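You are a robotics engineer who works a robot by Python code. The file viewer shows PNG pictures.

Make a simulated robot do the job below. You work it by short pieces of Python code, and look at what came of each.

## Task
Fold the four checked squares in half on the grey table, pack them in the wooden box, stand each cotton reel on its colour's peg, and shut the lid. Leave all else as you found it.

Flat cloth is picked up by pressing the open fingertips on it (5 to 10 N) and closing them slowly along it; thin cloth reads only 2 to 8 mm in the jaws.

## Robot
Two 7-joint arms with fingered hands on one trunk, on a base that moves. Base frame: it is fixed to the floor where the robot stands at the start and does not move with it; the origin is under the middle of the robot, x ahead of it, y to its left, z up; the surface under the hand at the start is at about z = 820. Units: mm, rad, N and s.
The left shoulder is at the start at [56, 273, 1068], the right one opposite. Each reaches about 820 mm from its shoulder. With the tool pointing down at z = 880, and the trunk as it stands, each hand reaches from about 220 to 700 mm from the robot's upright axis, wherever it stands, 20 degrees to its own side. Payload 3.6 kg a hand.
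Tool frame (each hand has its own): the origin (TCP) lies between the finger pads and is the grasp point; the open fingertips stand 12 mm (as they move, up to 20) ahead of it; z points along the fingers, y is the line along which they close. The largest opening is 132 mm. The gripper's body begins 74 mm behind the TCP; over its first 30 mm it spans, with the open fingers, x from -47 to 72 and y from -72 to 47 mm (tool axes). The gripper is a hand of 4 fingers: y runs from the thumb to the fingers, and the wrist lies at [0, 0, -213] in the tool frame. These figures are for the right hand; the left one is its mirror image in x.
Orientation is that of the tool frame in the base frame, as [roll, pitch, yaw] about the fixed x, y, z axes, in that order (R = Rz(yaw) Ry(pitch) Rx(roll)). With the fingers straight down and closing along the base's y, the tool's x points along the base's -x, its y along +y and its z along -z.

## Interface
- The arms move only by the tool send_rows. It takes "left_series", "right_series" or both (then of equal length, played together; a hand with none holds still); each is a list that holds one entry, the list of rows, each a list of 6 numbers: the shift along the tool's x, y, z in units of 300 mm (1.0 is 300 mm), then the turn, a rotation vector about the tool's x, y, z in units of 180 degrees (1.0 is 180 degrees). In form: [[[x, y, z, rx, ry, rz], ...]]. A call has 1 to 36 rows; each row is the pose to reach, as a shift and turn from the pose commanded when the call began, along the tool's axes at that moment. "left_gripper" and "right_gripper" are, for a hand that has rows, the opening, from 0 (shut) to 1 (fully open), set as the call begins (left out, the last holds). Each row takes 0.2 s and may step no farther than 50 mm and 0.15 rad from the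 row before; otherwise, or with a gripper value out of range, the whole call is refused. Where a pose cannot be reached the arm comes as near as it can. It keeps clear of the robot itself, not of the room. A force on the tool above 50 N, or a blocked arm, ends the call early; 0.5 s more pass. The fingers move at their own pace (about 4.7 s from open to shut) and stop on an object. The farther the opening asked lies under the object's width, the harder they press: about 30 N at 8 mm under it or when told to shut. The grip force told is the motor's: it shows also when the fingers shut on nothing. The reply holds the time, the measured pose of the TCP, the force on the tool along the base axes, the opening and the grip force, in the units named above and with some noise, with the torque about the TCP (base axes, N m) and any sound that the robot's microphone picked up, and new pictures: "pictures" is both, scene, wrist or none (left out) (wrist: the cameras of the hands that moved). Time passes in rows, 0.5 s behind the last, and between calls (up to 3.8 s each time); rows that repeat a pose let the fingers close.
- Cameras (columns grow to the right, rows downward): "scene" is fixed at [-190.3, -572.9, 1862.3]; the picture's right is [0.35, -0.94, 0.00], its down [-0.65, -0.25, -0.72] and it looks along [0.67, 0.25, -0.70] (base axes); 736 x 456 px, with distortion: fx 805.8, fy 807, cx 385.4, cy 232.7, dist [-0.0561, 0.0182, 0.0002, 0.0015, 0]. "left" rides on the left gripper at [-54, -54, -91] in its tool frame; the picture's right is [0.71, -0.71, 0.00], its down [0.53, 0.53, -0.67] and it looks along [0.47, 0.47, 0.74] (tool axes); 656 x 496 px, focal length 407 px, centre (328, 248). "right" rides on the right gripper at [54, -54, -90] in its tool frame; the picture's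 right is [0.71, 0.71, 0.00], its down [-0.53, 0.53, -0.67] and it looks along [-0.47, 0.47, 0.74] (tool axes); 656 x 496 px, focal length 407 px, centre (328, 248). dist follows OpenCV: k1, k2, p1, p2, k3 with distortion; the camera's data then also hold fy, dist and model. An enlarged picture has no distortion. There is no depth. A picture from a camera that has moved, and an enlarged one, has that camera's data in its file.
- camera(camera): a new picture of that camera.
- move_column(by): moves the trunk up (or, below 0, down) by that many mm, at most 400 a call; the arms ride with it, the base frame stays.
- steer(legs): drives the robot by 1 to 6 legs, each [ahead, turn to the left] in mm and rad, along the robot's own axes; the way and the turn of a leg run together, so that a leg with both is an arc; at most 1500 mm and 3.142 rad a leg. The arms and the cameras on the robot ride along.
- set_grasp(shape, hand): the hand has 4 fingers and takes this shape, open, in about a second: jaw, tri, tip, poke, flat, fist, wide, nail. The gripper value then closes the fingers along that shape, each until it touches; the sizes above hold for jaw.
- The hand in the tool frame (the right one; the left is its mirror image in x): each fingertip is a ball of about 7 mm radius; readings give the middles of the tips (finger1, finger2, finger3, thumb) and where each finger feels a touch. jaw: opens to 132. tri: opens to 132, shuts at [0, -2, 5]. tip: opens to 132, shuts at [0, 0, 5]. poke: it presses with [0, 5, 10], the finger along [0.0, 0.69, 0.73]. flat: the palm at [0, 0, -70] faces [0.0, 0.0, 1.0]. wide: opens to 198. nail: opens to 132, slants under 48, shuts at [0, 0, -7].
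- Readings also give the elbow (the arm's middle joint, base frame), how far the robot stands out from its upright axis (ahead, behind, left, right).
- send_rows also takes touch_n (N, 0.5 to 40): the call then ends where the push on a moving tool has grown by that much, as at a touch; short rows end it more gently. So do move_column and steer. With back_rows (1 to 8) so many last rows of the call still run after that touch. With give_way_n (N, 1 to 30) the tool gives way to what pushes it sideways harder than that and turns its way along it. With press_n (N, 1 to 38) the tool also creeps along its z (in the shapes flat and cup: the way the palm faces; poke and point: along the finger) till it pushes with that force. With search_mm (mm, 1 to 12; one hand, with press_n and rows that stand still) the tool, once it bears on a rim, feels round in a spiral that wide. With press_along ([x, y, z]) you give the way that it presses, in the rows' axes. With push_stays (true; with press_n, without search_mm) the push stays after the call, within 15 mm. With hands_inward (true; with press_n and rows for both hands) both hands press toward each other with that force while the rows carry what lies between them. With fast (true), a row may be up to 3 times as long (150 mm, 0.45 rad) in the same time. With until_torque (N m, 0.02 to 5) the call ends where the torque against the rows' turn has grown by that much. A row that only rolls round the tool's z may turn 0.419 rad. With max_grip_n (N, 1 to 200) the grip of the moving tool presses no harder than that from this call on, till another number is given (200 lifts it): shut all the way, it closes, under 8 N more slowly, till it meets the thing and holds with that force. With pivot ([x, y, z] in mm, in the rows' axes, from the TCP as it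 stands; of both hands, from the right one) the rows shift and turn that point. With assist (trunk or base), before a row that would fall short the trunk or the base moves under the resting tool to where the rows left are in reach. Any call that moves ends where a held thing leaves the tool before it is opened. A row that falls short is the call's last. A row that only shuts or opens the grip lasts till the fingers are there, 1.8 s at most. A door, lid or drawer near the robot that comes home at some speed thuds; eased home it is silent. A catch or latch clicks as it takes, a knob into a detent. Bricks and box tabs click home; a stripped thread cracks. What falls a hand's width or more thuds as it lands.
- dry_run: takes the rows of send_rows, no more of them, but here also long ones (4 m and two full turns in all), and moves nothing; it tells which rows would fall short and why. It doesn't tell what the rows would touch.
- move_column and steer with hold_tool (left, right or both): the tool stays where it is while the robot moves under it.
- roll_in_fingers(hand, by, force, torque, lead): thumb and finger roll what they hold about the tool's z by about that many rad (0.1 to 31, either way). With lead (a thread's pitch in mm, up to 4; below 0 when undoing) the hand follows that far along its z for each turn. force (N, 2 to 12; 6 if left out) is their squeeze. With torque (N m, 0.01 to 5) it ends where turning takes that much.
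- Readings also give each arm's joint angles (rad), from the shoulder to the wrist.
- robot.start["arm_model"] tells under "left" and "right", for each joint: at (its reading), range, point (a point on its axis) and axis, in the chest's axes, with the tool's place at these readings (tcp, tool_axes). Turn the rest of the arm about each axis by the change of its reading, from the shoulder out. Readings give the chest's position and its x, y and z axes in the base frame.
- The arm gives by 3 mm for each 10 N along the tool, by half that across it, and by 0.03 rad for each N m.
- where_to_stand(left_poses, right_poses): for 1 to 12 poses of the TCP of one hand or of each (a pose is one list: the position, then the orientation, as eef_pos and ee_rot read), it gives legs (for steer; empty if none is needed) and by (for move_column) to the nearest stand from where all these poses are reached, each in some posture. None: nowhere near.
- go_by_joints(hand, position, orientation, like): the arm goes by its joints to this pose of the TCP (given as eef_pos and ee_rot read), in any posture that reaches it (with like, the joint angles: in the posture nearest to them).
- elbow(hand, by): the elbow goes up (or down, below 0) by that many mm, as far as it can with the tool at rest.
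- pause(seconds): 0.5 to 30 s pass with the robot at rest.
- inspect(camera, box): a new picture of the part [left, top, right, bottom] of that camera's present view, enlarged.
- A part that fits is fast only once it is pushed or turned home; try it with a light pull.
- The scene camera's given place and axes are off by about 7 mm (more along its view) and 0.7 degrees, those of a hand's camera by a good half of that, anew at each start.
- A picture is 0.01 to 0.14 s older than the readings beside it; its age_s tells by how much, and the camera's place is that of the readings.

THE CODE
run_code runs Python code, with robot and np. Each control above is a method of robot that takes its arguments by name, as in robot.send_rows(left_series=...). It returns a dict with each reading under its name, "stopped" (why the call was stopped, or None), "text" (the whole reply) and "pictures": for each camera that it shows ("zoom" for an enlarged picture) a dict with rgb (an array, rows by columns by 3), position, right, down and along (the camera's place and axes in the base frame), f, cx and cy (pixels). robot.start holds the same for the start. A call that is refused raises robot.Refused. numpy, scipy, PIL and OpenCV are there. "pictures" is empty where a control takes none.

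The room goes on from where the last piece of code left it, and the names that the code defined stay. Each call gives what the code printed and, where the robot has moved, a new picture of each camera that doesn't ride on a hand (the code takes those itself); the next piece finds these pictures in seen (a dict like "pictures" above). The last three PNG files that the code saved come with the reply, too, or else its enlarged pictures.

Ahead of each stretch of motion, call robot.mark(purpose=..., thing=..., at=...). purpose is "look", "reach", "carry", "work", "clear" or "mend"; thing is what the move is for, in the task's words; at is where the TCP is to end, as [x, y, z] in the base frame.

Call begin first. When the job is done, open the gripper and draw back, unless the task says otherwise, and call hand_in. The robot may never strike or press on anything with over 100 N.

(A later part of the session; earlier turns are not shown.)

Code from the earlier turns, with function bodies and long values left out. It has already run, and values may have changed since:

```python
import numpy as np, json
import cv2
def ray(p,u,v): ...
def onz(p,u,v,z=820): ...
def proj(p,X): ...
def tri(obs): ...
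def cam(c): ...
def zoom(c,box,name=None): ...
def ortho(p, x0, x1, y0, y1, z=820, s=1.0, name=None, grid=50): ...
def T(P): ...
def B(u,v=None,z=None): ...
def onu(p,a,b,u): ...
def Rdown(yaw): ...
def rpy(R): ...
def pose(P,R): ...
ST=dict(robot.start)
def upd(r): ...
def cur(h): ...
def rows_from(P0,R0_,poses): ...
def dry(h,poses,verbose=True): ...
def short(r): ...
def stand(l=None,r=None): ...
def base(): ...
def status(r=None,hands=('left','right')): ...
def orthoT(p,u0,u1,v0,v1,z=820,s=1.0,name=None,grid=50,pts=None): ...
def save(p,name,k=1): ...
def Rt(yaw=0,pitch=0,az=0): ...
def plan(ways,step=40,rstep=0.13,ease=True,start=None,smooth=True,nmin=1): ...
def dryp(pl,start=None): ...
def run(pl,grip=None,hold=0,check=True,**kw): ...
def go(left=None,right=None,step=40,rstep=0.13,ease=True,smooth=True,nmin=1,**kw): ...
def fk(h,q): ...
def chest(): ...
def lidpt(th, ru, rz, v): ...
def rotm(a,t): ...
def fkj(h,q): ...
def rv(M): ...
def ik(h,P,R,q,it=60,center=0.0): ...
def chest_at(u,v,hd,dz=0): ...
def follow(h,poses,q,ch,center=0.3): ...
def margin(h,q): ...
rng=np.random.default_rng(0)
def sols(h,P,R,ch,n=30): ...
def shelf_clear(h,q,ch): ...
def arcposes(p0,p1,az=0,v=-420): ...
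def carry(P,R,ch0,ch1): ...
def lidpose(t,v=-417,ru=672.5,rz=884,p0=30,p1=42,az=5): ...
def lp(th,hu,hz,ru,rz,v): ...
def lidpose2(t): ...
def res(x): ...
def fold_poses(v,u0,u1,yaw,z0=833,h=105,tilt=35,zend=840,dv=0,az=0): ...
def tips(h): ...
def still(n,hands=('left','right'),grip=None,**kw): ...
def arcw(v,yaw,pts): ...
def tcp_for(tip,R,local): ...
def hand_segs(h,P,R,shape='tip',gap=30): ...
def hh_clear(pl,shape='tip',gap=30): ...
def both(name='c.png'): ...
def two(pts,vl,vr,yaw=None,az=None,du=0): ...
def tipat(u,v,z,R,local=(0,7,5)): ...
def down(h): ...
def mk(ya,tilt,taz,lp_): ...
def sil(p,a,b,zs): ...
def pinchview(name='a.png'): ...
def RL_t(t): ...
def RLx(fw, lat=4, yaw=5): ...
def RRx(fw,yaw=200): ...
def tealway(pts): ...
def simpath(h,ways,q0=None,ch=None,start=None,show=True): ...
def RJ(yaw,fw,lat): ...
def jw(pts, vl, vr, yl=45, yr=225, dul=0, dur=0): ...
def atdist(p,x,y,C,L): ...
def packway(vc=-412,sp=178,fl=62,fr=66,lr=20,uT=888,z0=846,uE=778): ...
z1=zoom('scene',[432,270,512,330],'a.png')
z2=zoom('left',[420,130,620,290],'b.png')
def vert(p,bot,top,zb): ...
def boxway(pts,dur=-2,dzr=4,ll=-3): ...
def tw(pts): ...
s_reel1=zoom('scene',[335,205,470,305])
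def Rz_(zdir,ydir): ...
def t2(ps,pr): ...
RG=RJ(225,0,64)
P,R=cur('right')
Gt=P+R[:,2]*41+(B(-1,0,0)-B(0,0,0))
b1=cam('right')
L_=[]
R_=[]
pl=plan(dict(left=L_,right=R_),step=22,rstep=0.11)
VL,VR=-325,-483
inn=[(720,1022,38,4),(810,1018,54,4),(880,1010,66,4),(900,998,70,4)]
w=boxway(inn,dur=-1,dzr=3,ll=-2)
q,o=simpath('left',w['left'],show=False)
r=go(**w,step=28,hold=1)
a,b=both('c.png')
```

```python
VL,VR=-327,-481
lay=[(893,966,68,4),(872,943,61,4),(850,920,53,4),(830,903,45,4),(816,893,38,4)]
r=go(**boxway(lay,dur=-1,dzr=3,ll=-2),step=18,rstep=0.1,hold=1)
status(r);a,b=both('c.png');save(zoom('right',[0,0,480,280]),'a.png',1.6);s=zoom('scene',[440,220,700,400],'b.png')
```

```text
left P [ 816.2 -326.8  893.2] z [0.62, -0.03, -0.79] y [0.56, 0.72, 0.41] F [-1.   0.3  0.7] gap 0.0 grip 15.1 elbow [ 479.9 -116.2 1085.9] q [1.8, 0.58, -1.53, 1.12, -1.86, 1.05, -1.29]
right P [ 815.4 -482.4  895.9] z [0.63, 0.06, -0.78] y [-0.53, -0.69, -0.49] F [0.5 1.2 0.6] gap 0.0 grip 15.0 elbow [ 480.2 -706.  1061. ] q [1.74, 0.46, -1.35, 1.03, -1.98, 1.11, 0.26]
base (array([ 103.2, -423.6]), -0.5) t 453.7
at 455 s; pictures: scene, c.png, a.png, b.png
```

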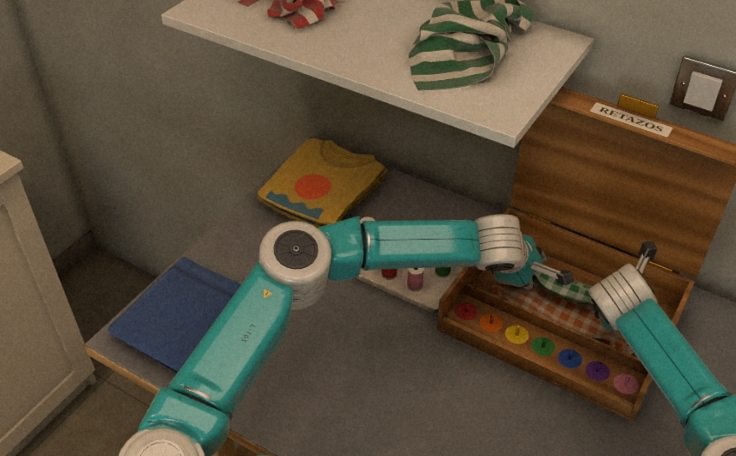

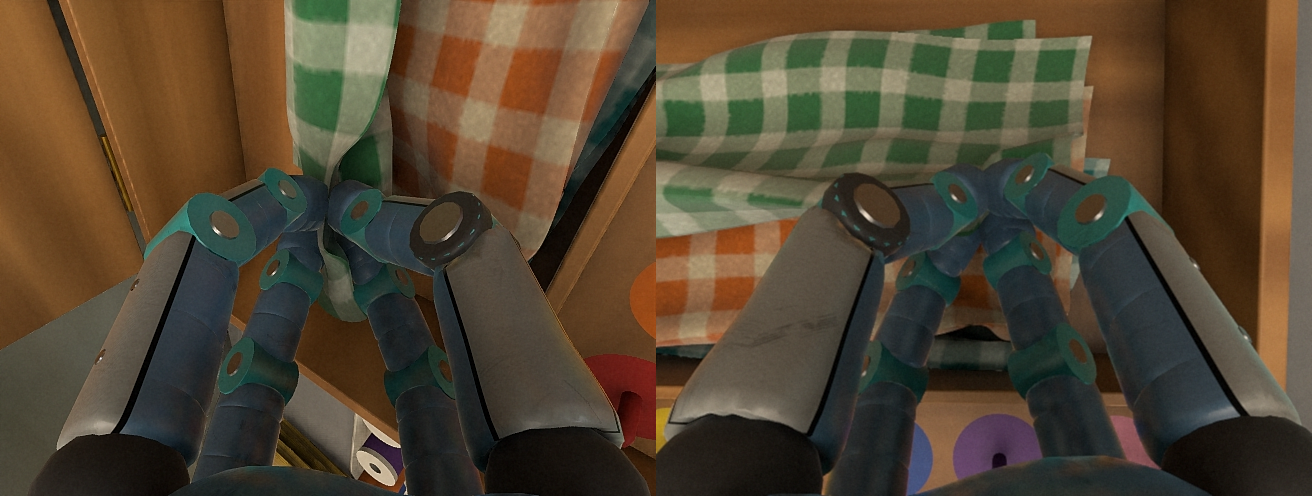

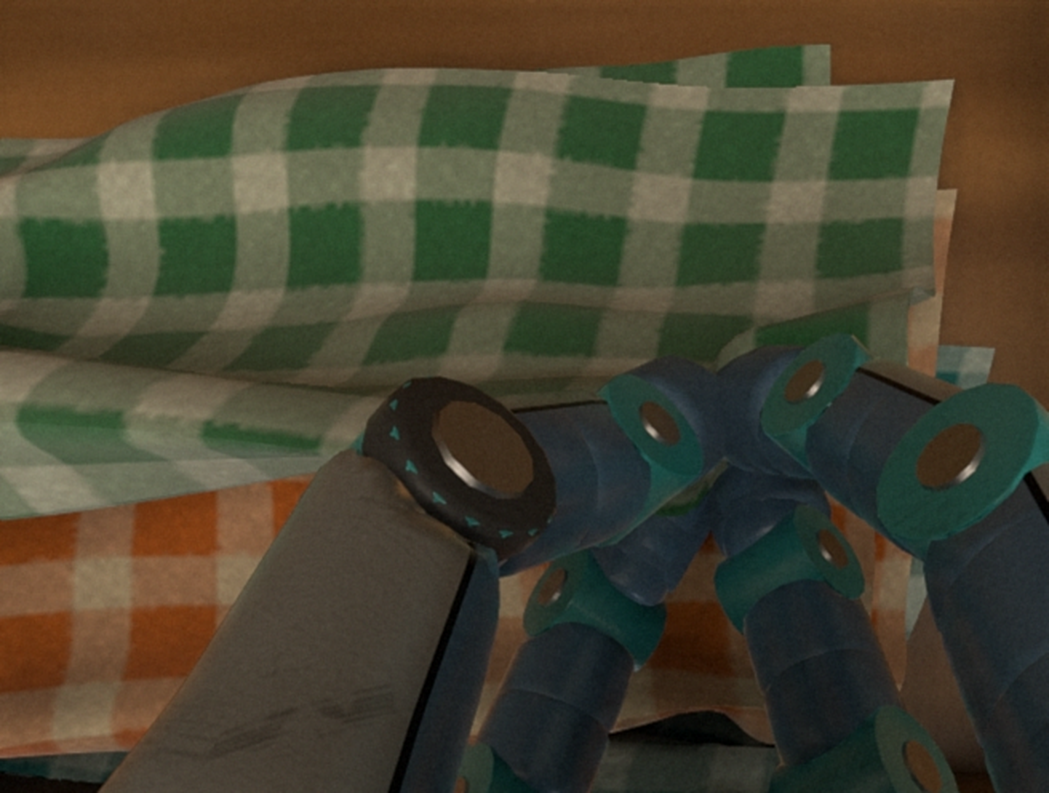

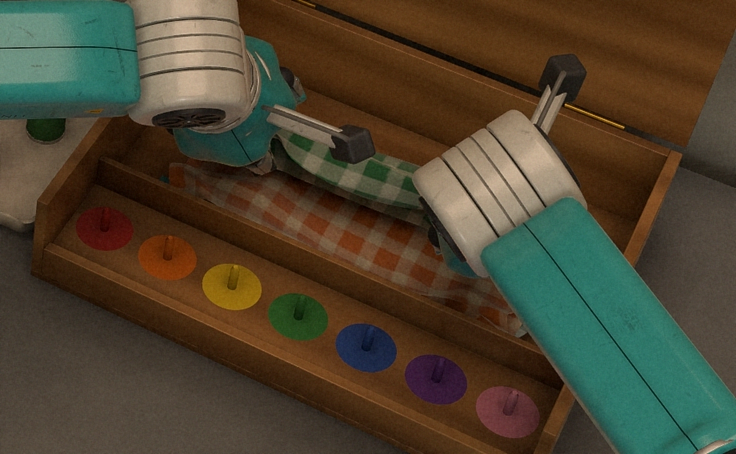

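```python
r=go(**boxway([(805,892,36,4)],dur=-1,dzr=4,ll=-2),step=6)
robot.mark(purpose='clear',thing='green checked square',at=B(700,-270,975).tolist())
r=go(**boxway([(800,893,35,4),(790,898,33,4)],dur=-1,dzr=5,ll=-2),nmin=5,ease=False,grip=32)
r=go(left=[(B(774,VL,917),RJ(45,30,-2)),(B(700,VL+45,975),RJ(45,26,0))],right=[(B(774,VR,923),RJ(225,32,4)),(B(735,VR+10,1005),RJ(225,44,6))],step=26,grip={'left':56,'right':76},hold=1)
status(r);a,b=both('c.png');s=zoom('scene',[485,245,685,365]);save(s,'b.png',1.4);save(zoom('right',[40,0,540,280]),'a.png',1.6)
```

```text
left P [ 699.8 -282.2  974.6] z [0.44, 0.0, -0.9] y [0.63, 0.71, 0.31] F [-0.8  1.5  0.3] gap 55.9 grip 0.0 elbow [ 443.3  -43.6 1153. ] q [1.95, 0.88, -1.45, 1.54, -1.59, 1.37, -1.25]
right P [ 734.6 -470.8 1005.3] z [0.69, 0.1, -0.71] y [-0.48, -0.67, -0.56] F [0.3 0.4 0.8] gap 75.6 grip 0.1 elbow [ 463.2 -751.7 1125.1] q [1.88, 0.66, -1.28, 1.48, -1.99, 1.31, 0.51]
base (array([ 103.2, -423.6]), -0.5) t 463.4
at 463 s; pictures: scene, c.png, b.png, a.png
```

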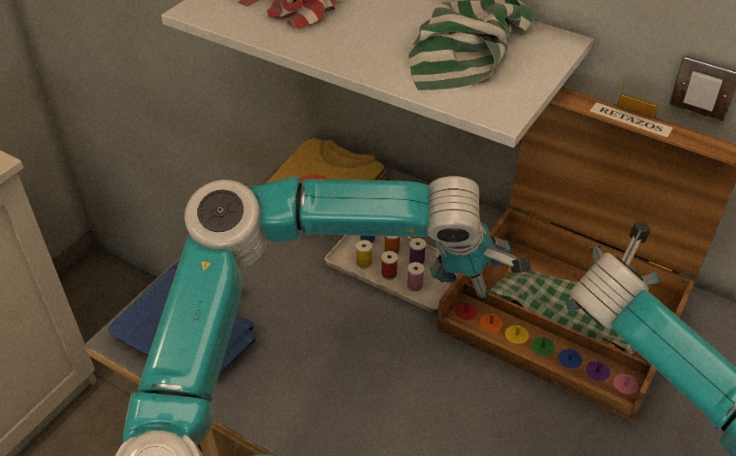

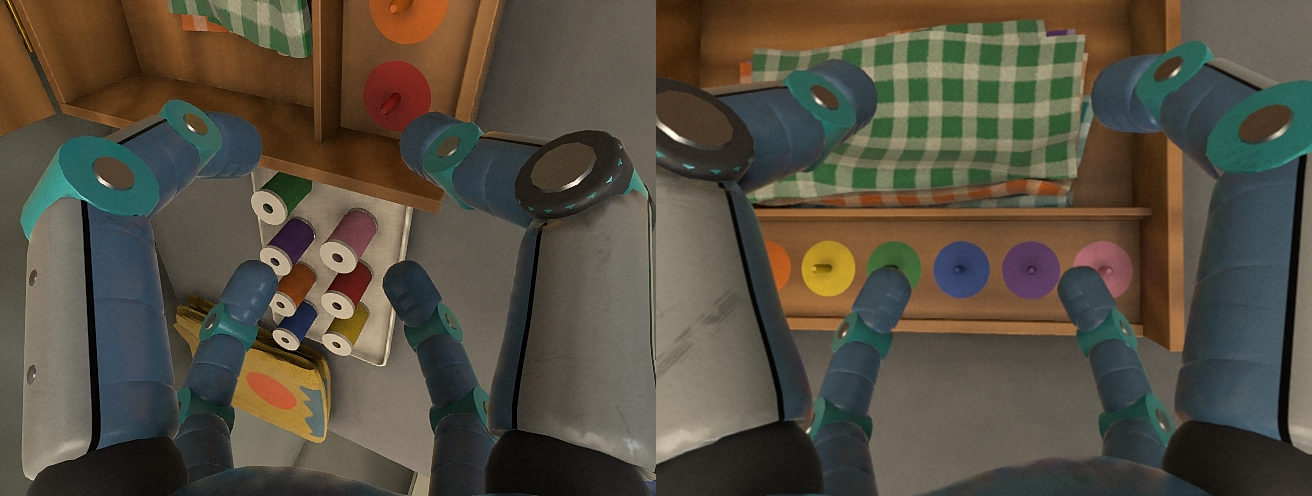

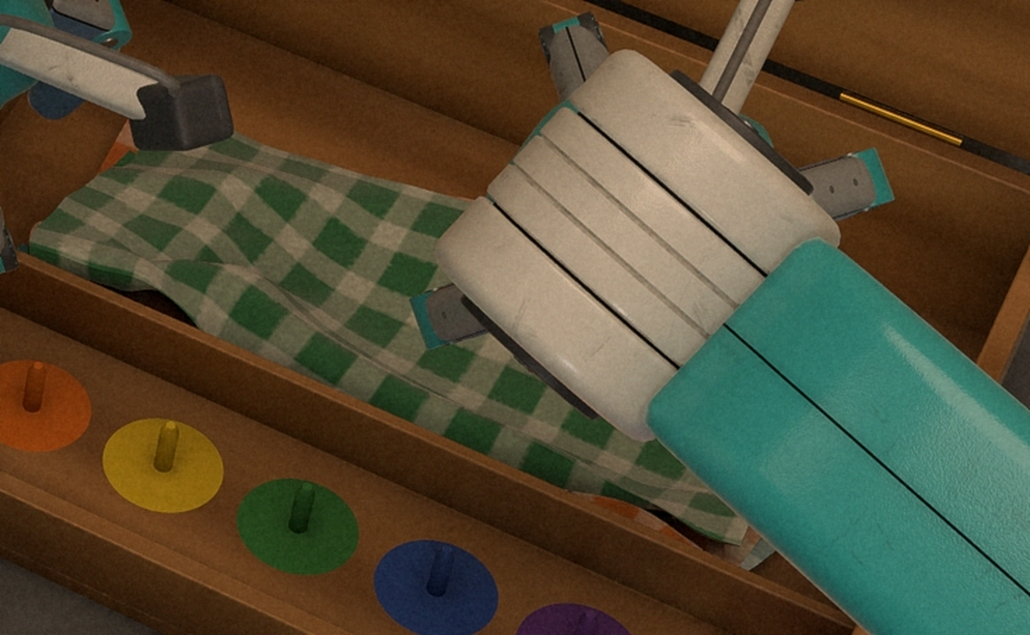

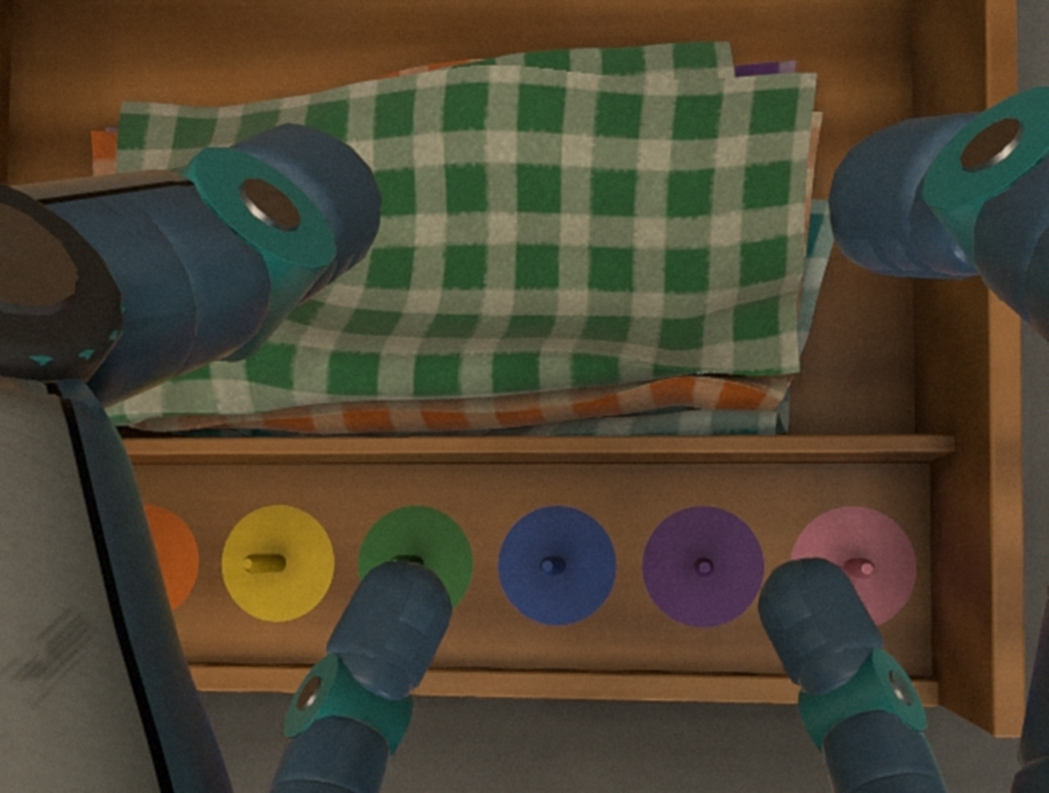

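```python
save(zoom('left',[140,0,340,100]),'a.png',1.3)
a_reel2=zoom('left',[225,165,425,365]);save(a_reel2,'b.png',1.5)
save(s_reel1,'c.png',1.4)
```

```text
at 463 s; pictures: a.png, b.png, c.png
```

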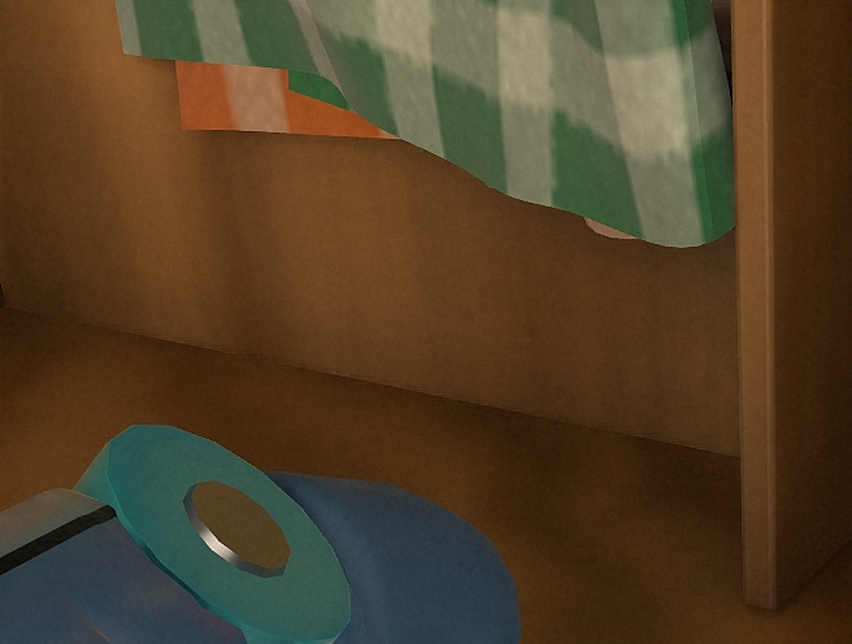

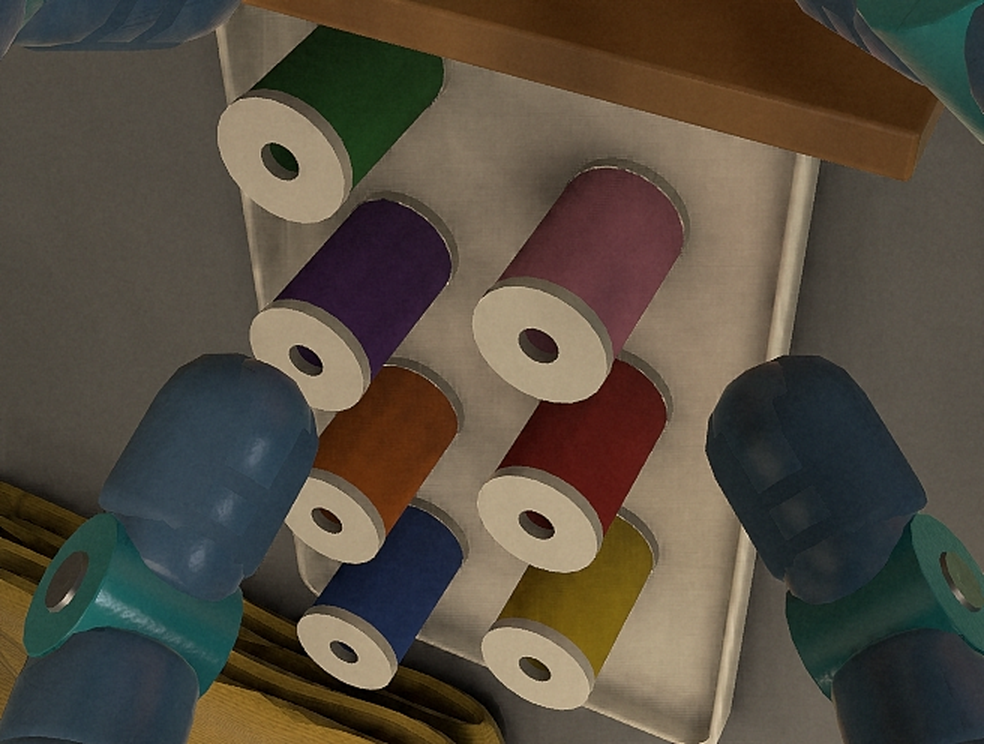

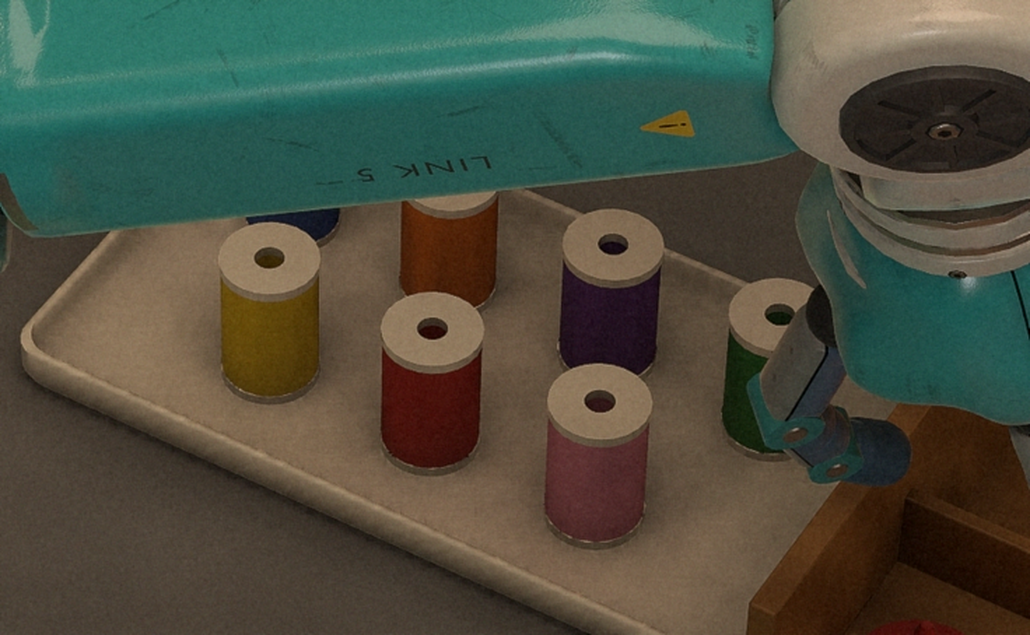

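```python
LP=dict(green=(280,161),purple=(305,360),orange=(326,520),blue=(343,652),pink=(538,344),red=(537,524),yellow=(535,668))
SP=dict(green=(779,314),purple=(613,243),pink=(600,401),red=(432,328),yellow=(269,257))
for k in SP:
    X,e=tri([(a_reel2,LP[k][0]/1.5,LP[k][1]/1.5),(s_reel1,SP[k][0]/1.4,SP[k][1]/1.4)]);print(k,T(X),e)
REEL={k:T(onz(a_reel2,x/1.5,y/1.5,876)) for k,(x,y) in LP.items()};print(REEL)
print('dia',np.linalg.norm(onz(s_reel1,547/1.4,402/1.4,872)-onz(s_reel1,653/1.4,402/1.4,872)),'hole',np.linalg.norm(onz(s_reel1,584/1.4,401/1.4,872)-onz(s_reel1,616/1.4,401/1.4,872)))
print('height',vert(s_reel1,(595/1.4,507/1.4),(600/1.4,401/1.4),824))
print('peg dia',np.linalg.norm(onz(z1,317,300,836)-onz(z1,345,300,836)),'tip',np.linalg.norm(onz(z2,304,165,856)-onz(z2,321,165,856)))
PEG={k:np.array([725,-268-45.3*i]) for i,k in enumerate(['red','orange','yellow','green','blue','purple','pink'])}
def reach_ok(u,v,hd,dz,yaw):
    ch=chest_at(u,v,hd,dz);q=np.array([1.8,0.7,-1.3,1.3,-1.4,1.5,-1.2+np.radians(yaw-45)]);res=[]
    for k in REEL:
        for X in([REEL[k][0],REEL[k][1],868],[REEL[k][0],REEL[k][1],905],[PEG[k][0],PEG[k][1],905],[PEG[k][0],PEG[k][1],872]):
            q,e,O=ik('left',ch[1].T@(B(*X)-ch[0]),ch[1].T@Rt(yaw),q,80,0.3)
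            res.append((e,q[3],q[1],shelf_clear('left',q,ch),margin('left',q)))
    r_=np.array(res);return 'err %.1f q4min %.2f q2min %.2f shelf %.0f marg %.2f'%(r_[:,0].max(),r_[:,1].min(),r_[:,2].min(),r_[:,3].min(),r_[:,4].min())
for st in[(35,-410,-48),(35,-425,-48),(40,-425,-55),(45,-400,-55),(35,-380,-45)]:
    print(st,reach_ok(*st,-27,45))
```

```text
green [ 805.6 -180.8  857.5] [0.2, 0.2]
purple [ 803.2 -130.   860.5] [0.1, 0.1]
pink [ 748.5 -156.8  860.4] [0.6, 0.6]
red [ 747.3 -105.1  861.8] [0.7, 0.7]
yellow [746.7 -53.3 862.6] [0.8, 0.8]
{'green': array([ 792.3, -197.3,  876. ]), 'purple': array([ 792.1, -148.1,  876. ]), 'orange': array([791.6, -99. , 876. ]), 'blue': array([791.2, -49.8, 876. ]), 'pink': array([ 741. , -173.5,  876. ]), 'red': array([ 740.4, -124.4,  876. ]), 'yellow': array([740. , -75.5, 876. ])}
dia 28.039828879647963 hole 8.466473303046767
height (array([ 744.4, -158.7,  824. ]), np.float64(42.0), np.float64(0.8632626460107049))
peg dia 6.148633635094948 tip 3.2930993772855026
(35, -410, -48) err 0.0 q4min 0.93 q2min 1.22 shelf 34 marg 0.36
(35, -425, -48) err 0.0 q4min 0.87 q2min 1.27 shelf 34 marg 0.36
(40, -425, -55) err 0.0 q4min 0.92 q2min 1.52 shelf 27 marg 0.19
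(45, -400, -55) err 0.0 q4min 1.06 q2min 1.45 shelf 26 marg 0.17
(35, -380, -45) err 0.0 q4min 0.98 q2min 1.01 shelf 36 marg 0.44
at 463 s; pictures: none, as the robot has not moved
```

```python
REEL={k:T(onz(a_reel2,x/1.5,y/1.5,866)) for k,(x,y) in LP.items()};print(REEL)
for st in[(35,-450,-48),(35,-470,-48),(35,-490,-48),(30,-470,-42),(45,-480,-55)]:
    print(st,reach_ok(*st,-27,45))
```

```text
{'green': array([ 799.6, -188.3,  866. ]), 'purple': array([ 799.4, -136.3,  866. ]), 'orange': array([798.9, -84.6, 866. ]), 'blue': array([798.5, -32.6, 866. ]), 'pink': array([ 745.5, -163.2,  866. ]), 'red': array([ 744.8, -111.4,  866. ]), 'yellow': array([744.5, -59.7, 866. ])}
(35, -450, -48) err 16.3 q4min 0.55 q2min 1.48 shelf 33 marg 0.02
(35, -470, -48) err 0.0 q4min 0.26 q2min 1.41 shelf 35 marg 0.23
(35, -490, -48) err 11.1 q4min 0.23 q2min 1.50 shelf 36 marg 0.03
(30, -470, -42) err 321.1 q4min 0.10 q2min 0.62 shelf 36 marg 0.07
(45, -480, -55) err 0.0 q4min 0.35 q2min 1.68 shelf 28 marg 0.10
at 463 s; pictures: none, as the robot has not moved
```

```python
robot.mark(purpose='reach',thing='yellow cotton reel',at=B(744,-60,865).tolist())
pl=plan(dict(left=[(B(665,-200,960),RJ(45,12,0)),(B(650,-100,925),Rt(45))],right=[(B(630,-530,1005),RJ(220,28,4)),(B(520,-590,990),RJ(205,10,0))]),step=36)
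q,o=simpath('left',[(B(665,-200,960),RJ(45,12,0)),(B(650,-100,925),Rt(45))],show=False);print([round(x[2]) for x in o])
r=run(pl,grip={'left':46,'right':60});status(r);a,b=both('c.png');s=zoom('scene',[430,200,700,430]);save(s,'b.png',1.4)
```

```text
[44, 38]
left P [650.6 -99.4 925.4] z [-0.01, 0.0, -1.0] y [0.71, 0.71, -0.0] F [-0.6  0.1  0.3] gap 46.0 grip 0.1 elbow [ 401.2   46.2 1123. ] q [1.78, 1.18, -1.47, 1.43, -1.28, 1.61, -1.73]
right P [ 519.6 -590.3  989.7] z [0.18, -0.0, -0.98] y [-0.89, -0.43, -0.16] F [0.5 0.4 0.8] gap 60.0 grip 0.0 elbow [ 409.7 -864.2 1145.1] q [1.86, 1.06, -1.12, 2.01, -1.3, 1.7, 0.94]
base (array([ 103.2, -423.6]), -0.5) t 465.4
at 465 s; pictures: scene, c.png, b.png
```

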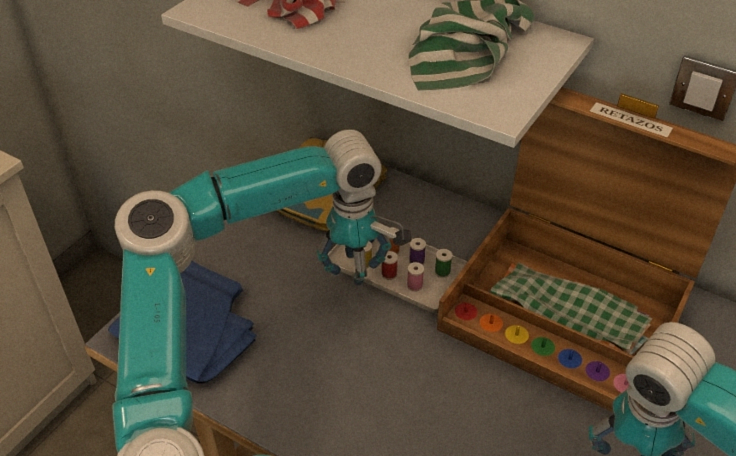

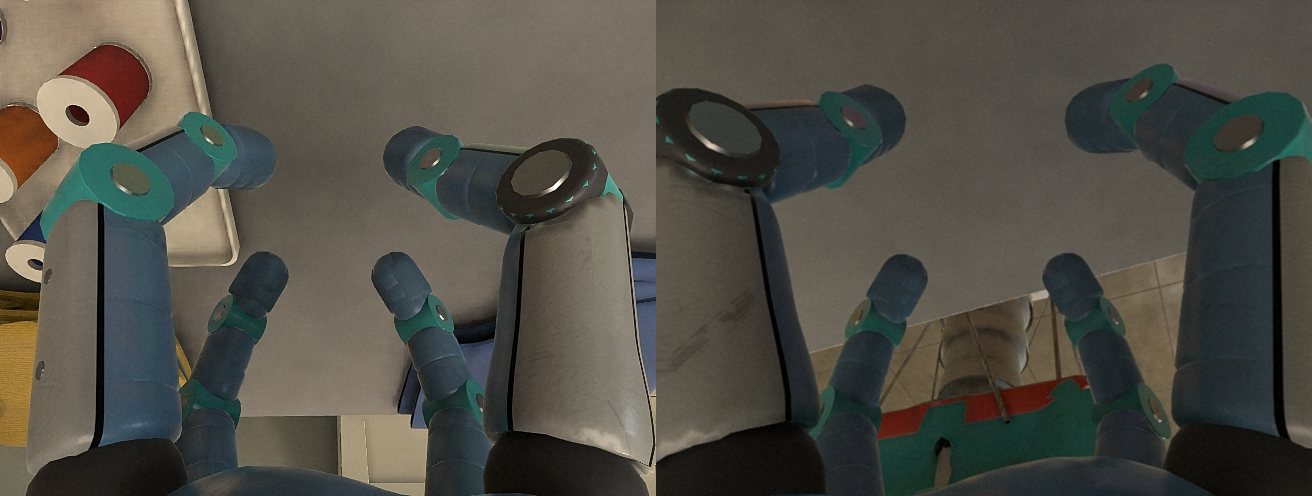

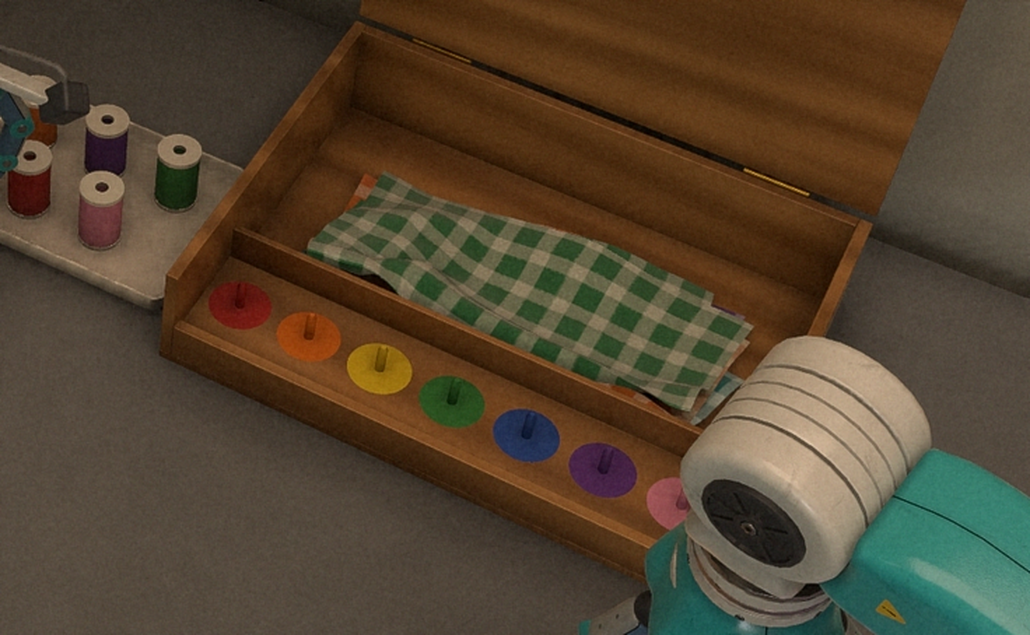

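```python
robot.mark(purpose='reach',thing='yellow cotton reel',at=B(744,-60,865).tolist())
r=upd(robot.steer(legs=[[-72,-0.2],[0,-0.63]],hold_tool='left'));status(r);print(r['text'][-400:])
```

```text
STOPPED: stopped in leg 2: the robot was blocked (no touch is felt); the commanded pose is now the measured one
left P [ 654.2 -119.8  925.6] z [0.0, -0.0, -1.0] y [0.73, 0.68, -0.0] F [ 0.6  0.5 -0.2] gap 46.0 grip 0.1 elbow [ 411.5   39.9 1124.9] q [1.6, 2.24, -1.5, 1.86, -1.24, 1.59, -1.72]
right P [ 224.  -813.3  989.7] z [0.13, -0.12, -0.98] y [-0.95, 0.28, -0.16] F [0.6 0.  0.5] gap 60.0 grip 0.1 elbow [ -46.5 -931.7 1138.1] q [1.81, 1.17, -1.09, 2.05, -1.29, 1.71, 0.9]
base (array([  46.6, -389. ]), -41.7) t 472.6
  > stopped in leg 2: the robot was blocked (no touch is felt); the commanded pose is now the measured one
908.0, 1138.1]
trunk travel left (down, up): [-288.0, 387.0]
robot x, y, heading: [-24.4, -391.0, -0.909]
stands out: [500.0, 260.0, 670.0, 530.0]
chest position: [-10.5, -411.5, 1011.3]
chest axes: [[0.6139, -0.7823, -0.1051], [0.7867, 0.6173, -0.0001], [0.0649, -0.0826, 0.9945]]
stops so far: 2
stopped in leg 2: the robot was blocked (no touch is felt); the commanded pose is now the measured one
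at 473 s; pictures: scene
```

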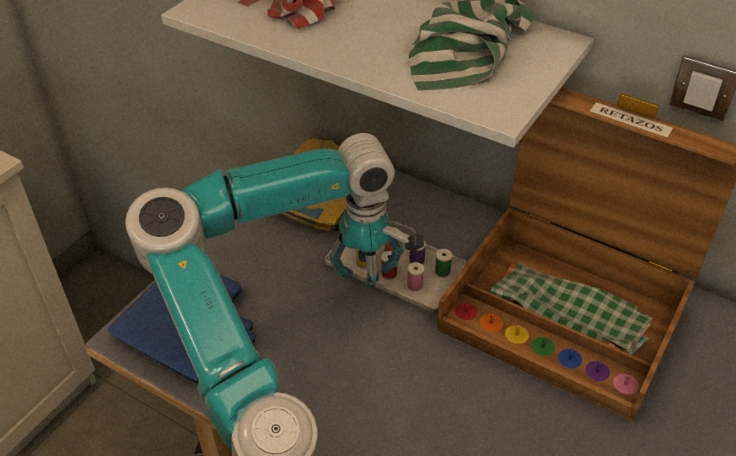

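```python
a,b=both('c.png');print(r['text'][:1500])
print(reach_ok(46.6,-389,-41.7,-28,45))
```

```text
t: 472.6
left_eef_pos: [621.8, -235.9, 925.6]
left_ee_rot: [-3.14, 0.002, 2.138]
left_force: [0.7, 0.4, -0.2]
left_ft_torque: [-0.07, 0.1, 0.01]
left_finger_gap: 46.0
left_grip_force: 0.1
left_shape: jaw
left_fingertips: [[-29.9, 0.4, 5.2], [0.0, 29.4, 5.5], [28.7, -0.7, 5.2], [-0.3, -29.7, 5.6]]
left_joint angles: [1.602, 2.241, -1.496, 1.857, -1.243, 1.588, -1.717]
left_elbow: [412.0, -35.0, 1124.9]
right_eef_pos: [73.5, -840.4, 989.7]
right_ee_rot: [-2.983, -0.077, -2.056]
right_force: [0.6, -0.1, 0.5]
right_ft_torque: [0.02, 0.09, -0.01]
right_finger_gap: 60.0
right_grip_force: 0.1
right_shape: jaw
right_fingertips: [[38.1, 0.3, 4.5], [0.2, 35.8, 4.9], [-36.3, 0.4, 5.4], [0.4, -37.9, 4.9]]
right_joint angles: [1.813, 1.168, -1.091, 2.053, -1.286, 1.709, 0.901]
right_elbow: [-213.9, -908.0, 1138.1]
trunk travel left (down, up): [-288.0, 387.0]
robot x, y, heading: [-24.4, -391.0, -0.909]
stands out: [500.0, 260.0, 670.0, 530.0]
chest position: [-10.5, -411.5, 1011.3]
chest axes: [[0.6139, -0.7823, -0.1051], [0.7867, 0.6173, -0.0001], [0.0649, -0.0826, 0.9945]]
stops so far: 2
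stopped in leg 2: the robot was blocked (no touch is felt); the commanded pose is now the measured one
err 0.0 q4min 0.92 q2min 0.95 shelf 37 marg 0.43
at 473 s; pictures: c.png
```

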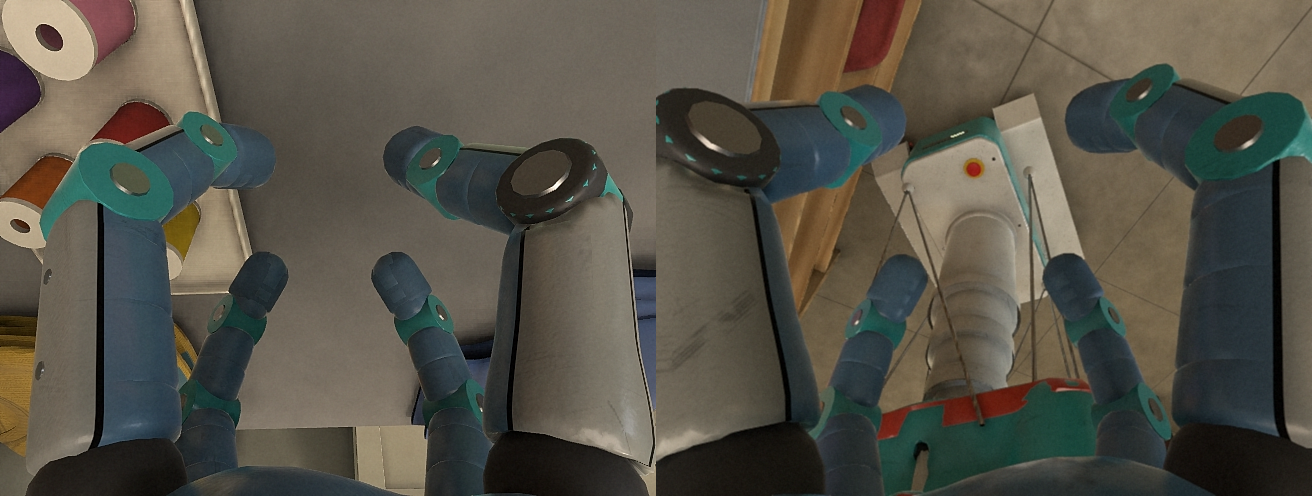

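```python
from scipy import ndimage as ndi
def patch(p,c,z,half=22,s=8):
    us=c[0]+half-np.arange(2*half*s)/s;vs=c[1]+half-np.arange(2*half*s)/s
    UU,VV=np.meshgrid(us,vs,indexing='ij');X=(B(1,0,0)-B(0,0,0))*UU[...,None]+(B(0,1,0)-B(0,0,0))*VV[...,None]+np.array([0,0,z])+B(0,0,0)
    d=X-np.array(p['position']);al=d@np.array(p['along'])
    mx=(p['cx']+p['f']*(d@np.array(p['right']))/al).astype(np.float32);my=(p['cy']+p['f']*(d@np.array(p['down']))/al).astype(np.float32)
    return cv2.remap(p['rgb'],mx,my,cv2.INTER_LINEAR),UU,VV
def find_hole(p,c,z):
    im,UU,VV=patch(p,c,z);g=cv2.GaussianBlur(im,(0,0),1.5).astype(float)
    lum=g.min(2);rr=np.hypot(UU-c[0],VV-c[1]);ref=np.percentile(lum[rr<13],75)
    lab,n=ndi.label(lum<0.72*ref);best=None
    for i in range(1,n+1):
        m=lab==i;ar=m.sum()/64
        if 30<ar<110:
            cu,cv=UU[m].mean(),VV[m].mean();dd=np.hypot(cu-c[0],cv-c[1])
            if best is None or dd<best[0]: best=(dd,cu,cv,2*np.sqrt(ar/np.pi))
    if best: cv2.circle(im,(int((c[1]+22-best[2])*8),int((c[0]+22-best[1])*8)),14*8,(0,255,255),1)
    return (None if best is None else np.round(best[1:],2)),im
def zoom_at(c,X,w=150):
    p=cam(c);x=proj(p,X)[0];x0=float(np.clip(x[0]-w/2,0,656-w));y0=float(np.clip(x[1]-w*0.378,0,496-w*0.756))
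    return zoom(c,[x0,y0,x0+w,y0+w*0.756])
print('pink',find_hole(a,REEL['pink'],866)[0],'orange',find_hole(a,REEL['orange'],866)[0])
RV=Rt(45)
def lgo(pts,R=None,**kw):
    return go(left=[(B(*p),RV if R is None else R) for p in pts],**kw)
def lshelf():
    return round(shelf_clear('left',np.array(ST['left_joint angles']),chest()))
q,o=simpath('left',[(B(705,-80,908),RV),(B(744,-60,898),RV)])
robot.mark(purpose='reach',thing='yellow cotton reel',at=B(744,-60,865).tolist())
r=lgo([(705,-82,908),(744,-60,898)],step=26,hold=1);status(r,('left',));print(lshelf())
a=cam('left');za=zoom_at('left',B(744,-60,866));h,im=find_hole(za,REEL['yellow'],866);print(h)
save(a,'c.png');save(im,'a.png')
```

```text
pink [ 747.  -161.3    8.5] orange [800.7 -82.1   8.5]
   [705. -80. 908.] err 0 marg 0.35 shelf 32 dq 0.17 [1.24, 2.16, -1.34, 1.59, -1.16, 1.45, -1.91] [ 433.9   19.3 1142.9]
   [744. -60. 898.] err 0 marg 0.45 shelf 39 dq 0.12 [1.13, 2.06, -1.29, 1.37, -1.14, 1.45, -2.04] [ 462.4    3.7 1132.7]
left P [743.8 -59.7 897.9] z [-0.0, -0.0, -1.0] y [0.71, 0.7, -0.0] F [-0.1  0.3  0.1] gap 46.0 grip 0.1 elbow [ 461.9    8.5 1122. ] q [1.51, 2.05, -1.6, 1.37, -1.22, 1.5, -2.03]
base (array([  46.6, -389. ]), -41.7) t 474.3
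43
[745.1 -57.1   8.6]
at 474 s; pictures: scene, c.png, a.png
```

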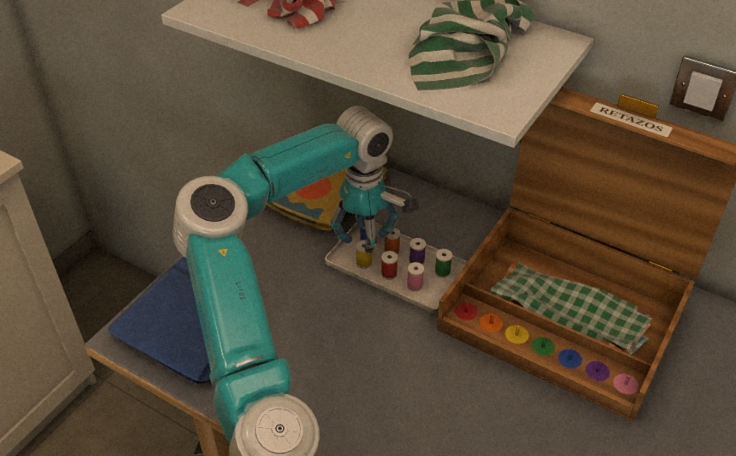

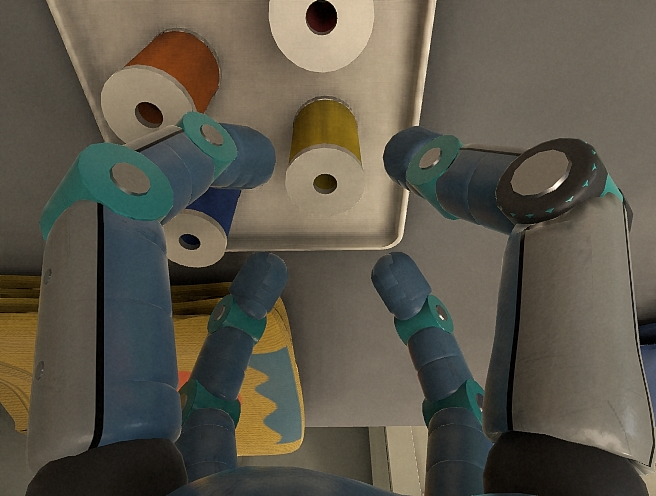

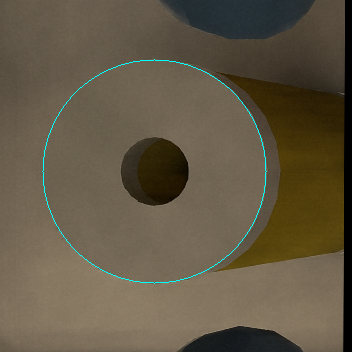

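```python
def tipfit():
    t=np.array(ST['left_fingertips']);return np.round([(t[0,0]+t[2,0])/2,(t[1,1]+t[3,1])/2,abs(t[0,0]-t[2,0]),abs(t[1,1]-t[3,1]),t[:,2].mean()],1)
r=lgo([(745,-57.5,880),(745,-57.5,865)],step=14,grip=40,hold=1)
za=zoom_at('left',B(745,-57,866));h1,im1=find_hole(za,[745,-57],866);print('before',h1,T(cur('left')[0]))
r=still(5,hands=('left',),grip=15,max_grip_n=15);status(r,('left',));print(ST['left_fingertips'],tipfit())
za=zoom_at('left',B(745,-57,866));h2,im2=find_hole(za,[745,-57],866);print('after',h2)
save(cam('left'),'c.png');save(np.hstack([im1,im2]),'a.png')
```

```text
before [744.8 -57.    8.6] [743.9 -57.8 864.6]
left P [743.9 -57.7 864.8] z [-0.0, 0.0, -1.0] y [0.7, 0.71, -0.0] F [-0.1  0.4  0. ] gap 26.2 grip 15.0 elbow [ 464.3    7.7 1120. ] q [1.46, 2.04, -1.66, 1.39, -1.19, 1.39, -2.03]
base (array([  46.6, -389. ]), -41.7) t 477.1
  > left_touch: [[-12.5, 0.7, 4.2], [0.8, 14.8, 3.9], [13.3, 0.1, 3.8], [-0.3, -13.5, 3.9]]
[[-17.2, -0.1, 4.3], [-0.2, 19.3, 4.3], [18.0, -0.4, 3.5], [0.3, -16.8, 3.7]] [ 0.4  1.2 35.2 36.1  4. ]
after [744.4 -55.9   8.7]
at 477 s; pictures: scene, c.png, a.png
```

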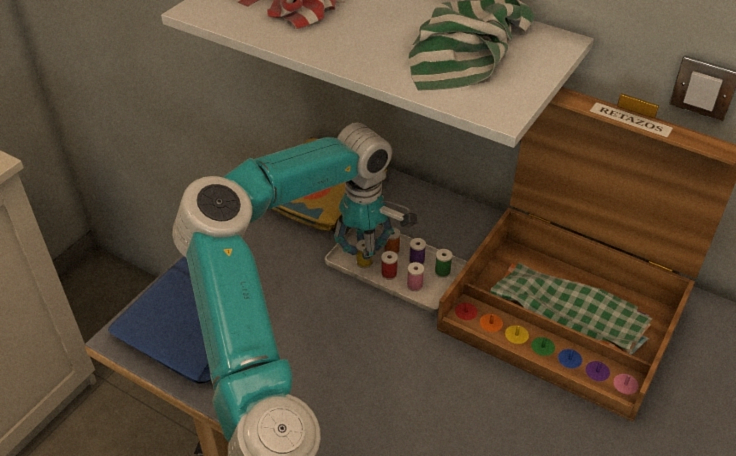

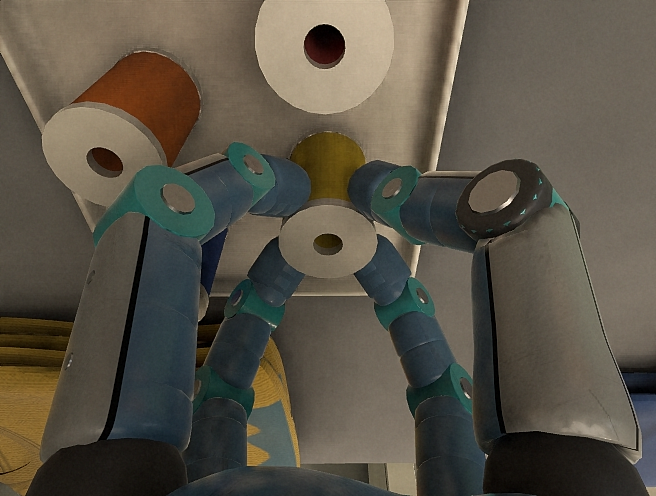

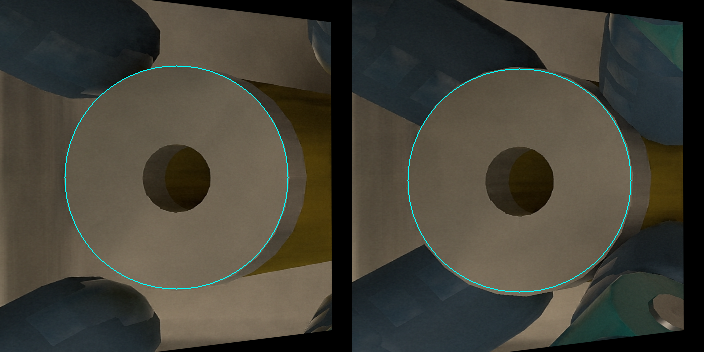

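```python
def find_disc(p,c,z,r0=19.0):
    im,UU,VV=patch(p,c,z,half=28,s=6);g=cv2.GaussianBlur(im,(0,0),1.0).astype(np.float32);g=np.log(g+12)
    cu,cv,rr=c[0],c[1],r0
    for it,wd in enumerate((7,4,2,2)):
        an=np.linspace(0,2*np.pi,120,endpoint=False);rs=np.arange(rr-wd,rr+wd+.01,0.1)
        xs=((c[1]+28-(cv+np.outer(np.sin(an),rs)))*6).astype(np.float32);ys=((c[0]+28-(cu+np.outer(np.cos(an),rs)))*6).astype(np.float32)
        S=cv2.remap(g,xs,ys,cv2.INTER_LINEAR);D=np.linalg.norm(S[:,6:]-S[:,:-6],axis=2);k=D.argmax(1);re=rs[k+3]
        Q=np.c_[cu+np.cos(an)*re,cv+np.sin(an)*re];best=None
        for _ in range(300):
            i=rng.choice(120,3,replace=False)
            try: sol=np.linalg.solve(np.c_[2*Q[i],np.ones(3)],(Q[i]**2).sum(1))
            except Exception: continue
            R_=np.sqrt(max(1,sol[2]+sol[:2]@sol[:2]))
            if abs(R_-r0)>2.5: continue
            inl=np.abs(np.linalg.norm(Q-sol[:2],axis=1)-R_)<0.3
            if best is None or inl.sum()>best.sum(): best=inl
        if best is None: return None,im
        sol=np.linalg.lstsq(np.c_[2*Q[best],np.ones(best.sum())],(Q[best]**2).sum(1),rcond=None)[0];cu,cv=sol[:2];rr=np.sqrt(sol[2]+sol[:2]@sol[:2])
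    cv2.circle(im,(int((c[1]+28-cv)*6),int((c[0]+28-cu)*6)),int(rr*6),(0,255,255),1);cv2.circle(im,(int((c[1]+28-cv)*6),int((c[0]+28-cu)*6)),2,(0,255,255),1)
    return np.round([cu,cv,rr,best.sum()],2),im
robot.mark(purpose='carry',thing='yellow cotton reel',at=B(725,-358,880).tolist())
r=lgo([(745,-58,895),(732,-76,915),(688,-155,915),(653,-245,915),(683,-326,915)],step=32,hold=1);status(r,('left',));print(tipfit(),lshelf())
a=cam('left');save(a,'c.png');ims=[]
for k in('orange','yellow','green'):
    for z in(836,843):
        d,im=find_disc(a,PEG[k],z);print(k,z,d)
    ims.append(im)
save(np.hstack(ims),'a.png')
```

```text
left P [ 682.9 -325.9  914.8] z [0.0, 0.0, -1.0] y [0.71, 0.7, 0.0] F [0.4 0.6 0.3] gap 26.6 grip 14.8 elbow [ 536.5  -75.4 1120.9] q [1.66, 1.69, -1.44, 1.76, -1.28, 1.57, -1.22]
base (array([  46.6, -389. ]), -41.7) t 480.2
  > left_touch: [[-14.2, 1.5, 3.7], [0.4, 14.6, 4.3], [14.0, -0.5, 4.2], [-0.8, -13.2, 3.6]]
[ 0.4  0.4 35.2 34.5  3.9] 31
orange 836 [ 726.  -312.8   19.9   62. ]
orange 843 [ 724.2 -316.5   19.1   65. ]
yellow 836 [ 725.9 -361.1   20.    82. ]
yellow 843 [ 724.1 -362.9   19.2   83. ]
green 836 [ 731.  -402.2   16.6   34. ]
green 843 [ 735.4 -405.7   16.4   28. ]
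at 480 s; pictures: scene, c.png, a.png
```

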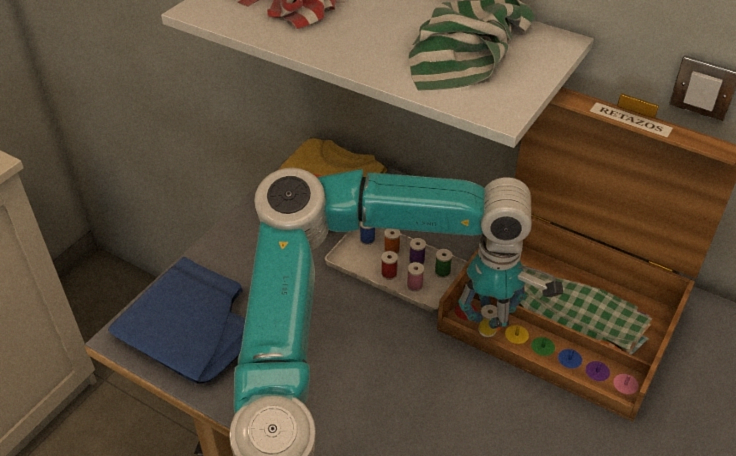

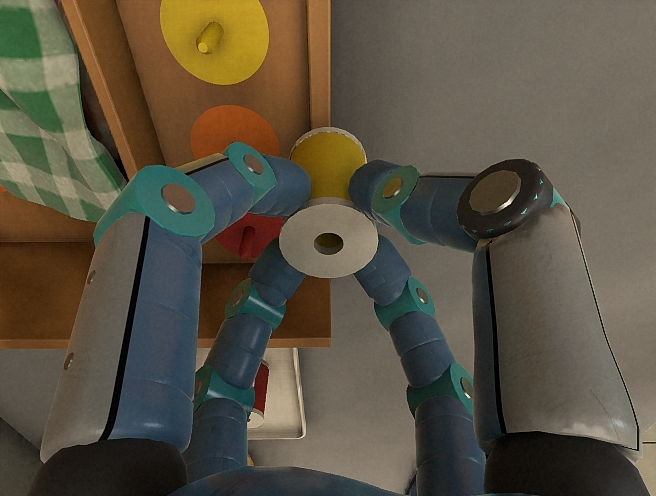

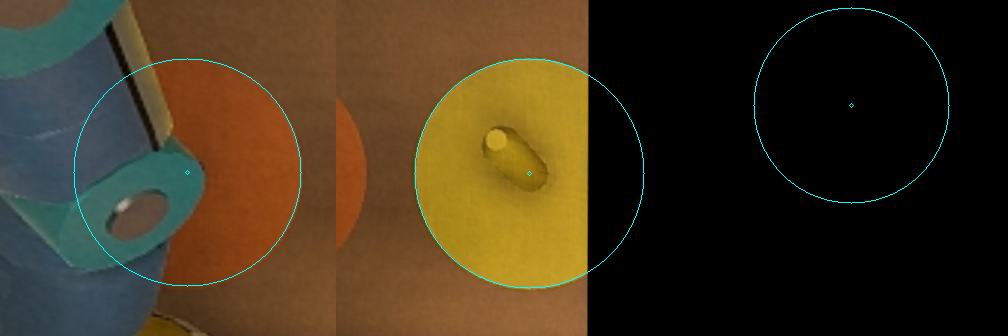

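```python
def reel_in_hand(show=None):
    P,R=cur('left');Pt=T(P);za=zoom('left',[240,105,416,295]);zt=P[2]+1.2
    h,im=find_hole(za,Pt[:2],zt)
    # lower flange: its bottom rim on the camera's side
    zb_=zt-42;im2,UU,VV=patch(za,Pt[:2],zb_);g=np.log(cv2.GaussianBlur(im2,(0,0),1.0).astype(np.float32)+12)
    an=np.radians(np.linspace(-150,-30,41));rs=np.arange(11.5,17.5,0.05);c=h[:2].copy()
    xs=((Pt[1]+22-(c[1]+np.outer(np.sin(an),rs)))*8).astype(np.float32);ys=((Pt[0]+22-(c[0]+np.outer(np.cos(an),rs)))*8).astype(np.float32)
    cv2.circle(im2,(int((Pt[1]+22-c[1])*8),int((Pt[0]+22-c[0])*8)),14*8,(0,255,255),1)
    if show: save(np.hstack([im,im2]),show,1.6)
    return h[:2]-Pt[:2],h[2]
print(reel_in_hand('a.png'))
```

```text
(array([0.5, 1.2]), np.float64(8.73))
at 480 s; pictures: a.png
```

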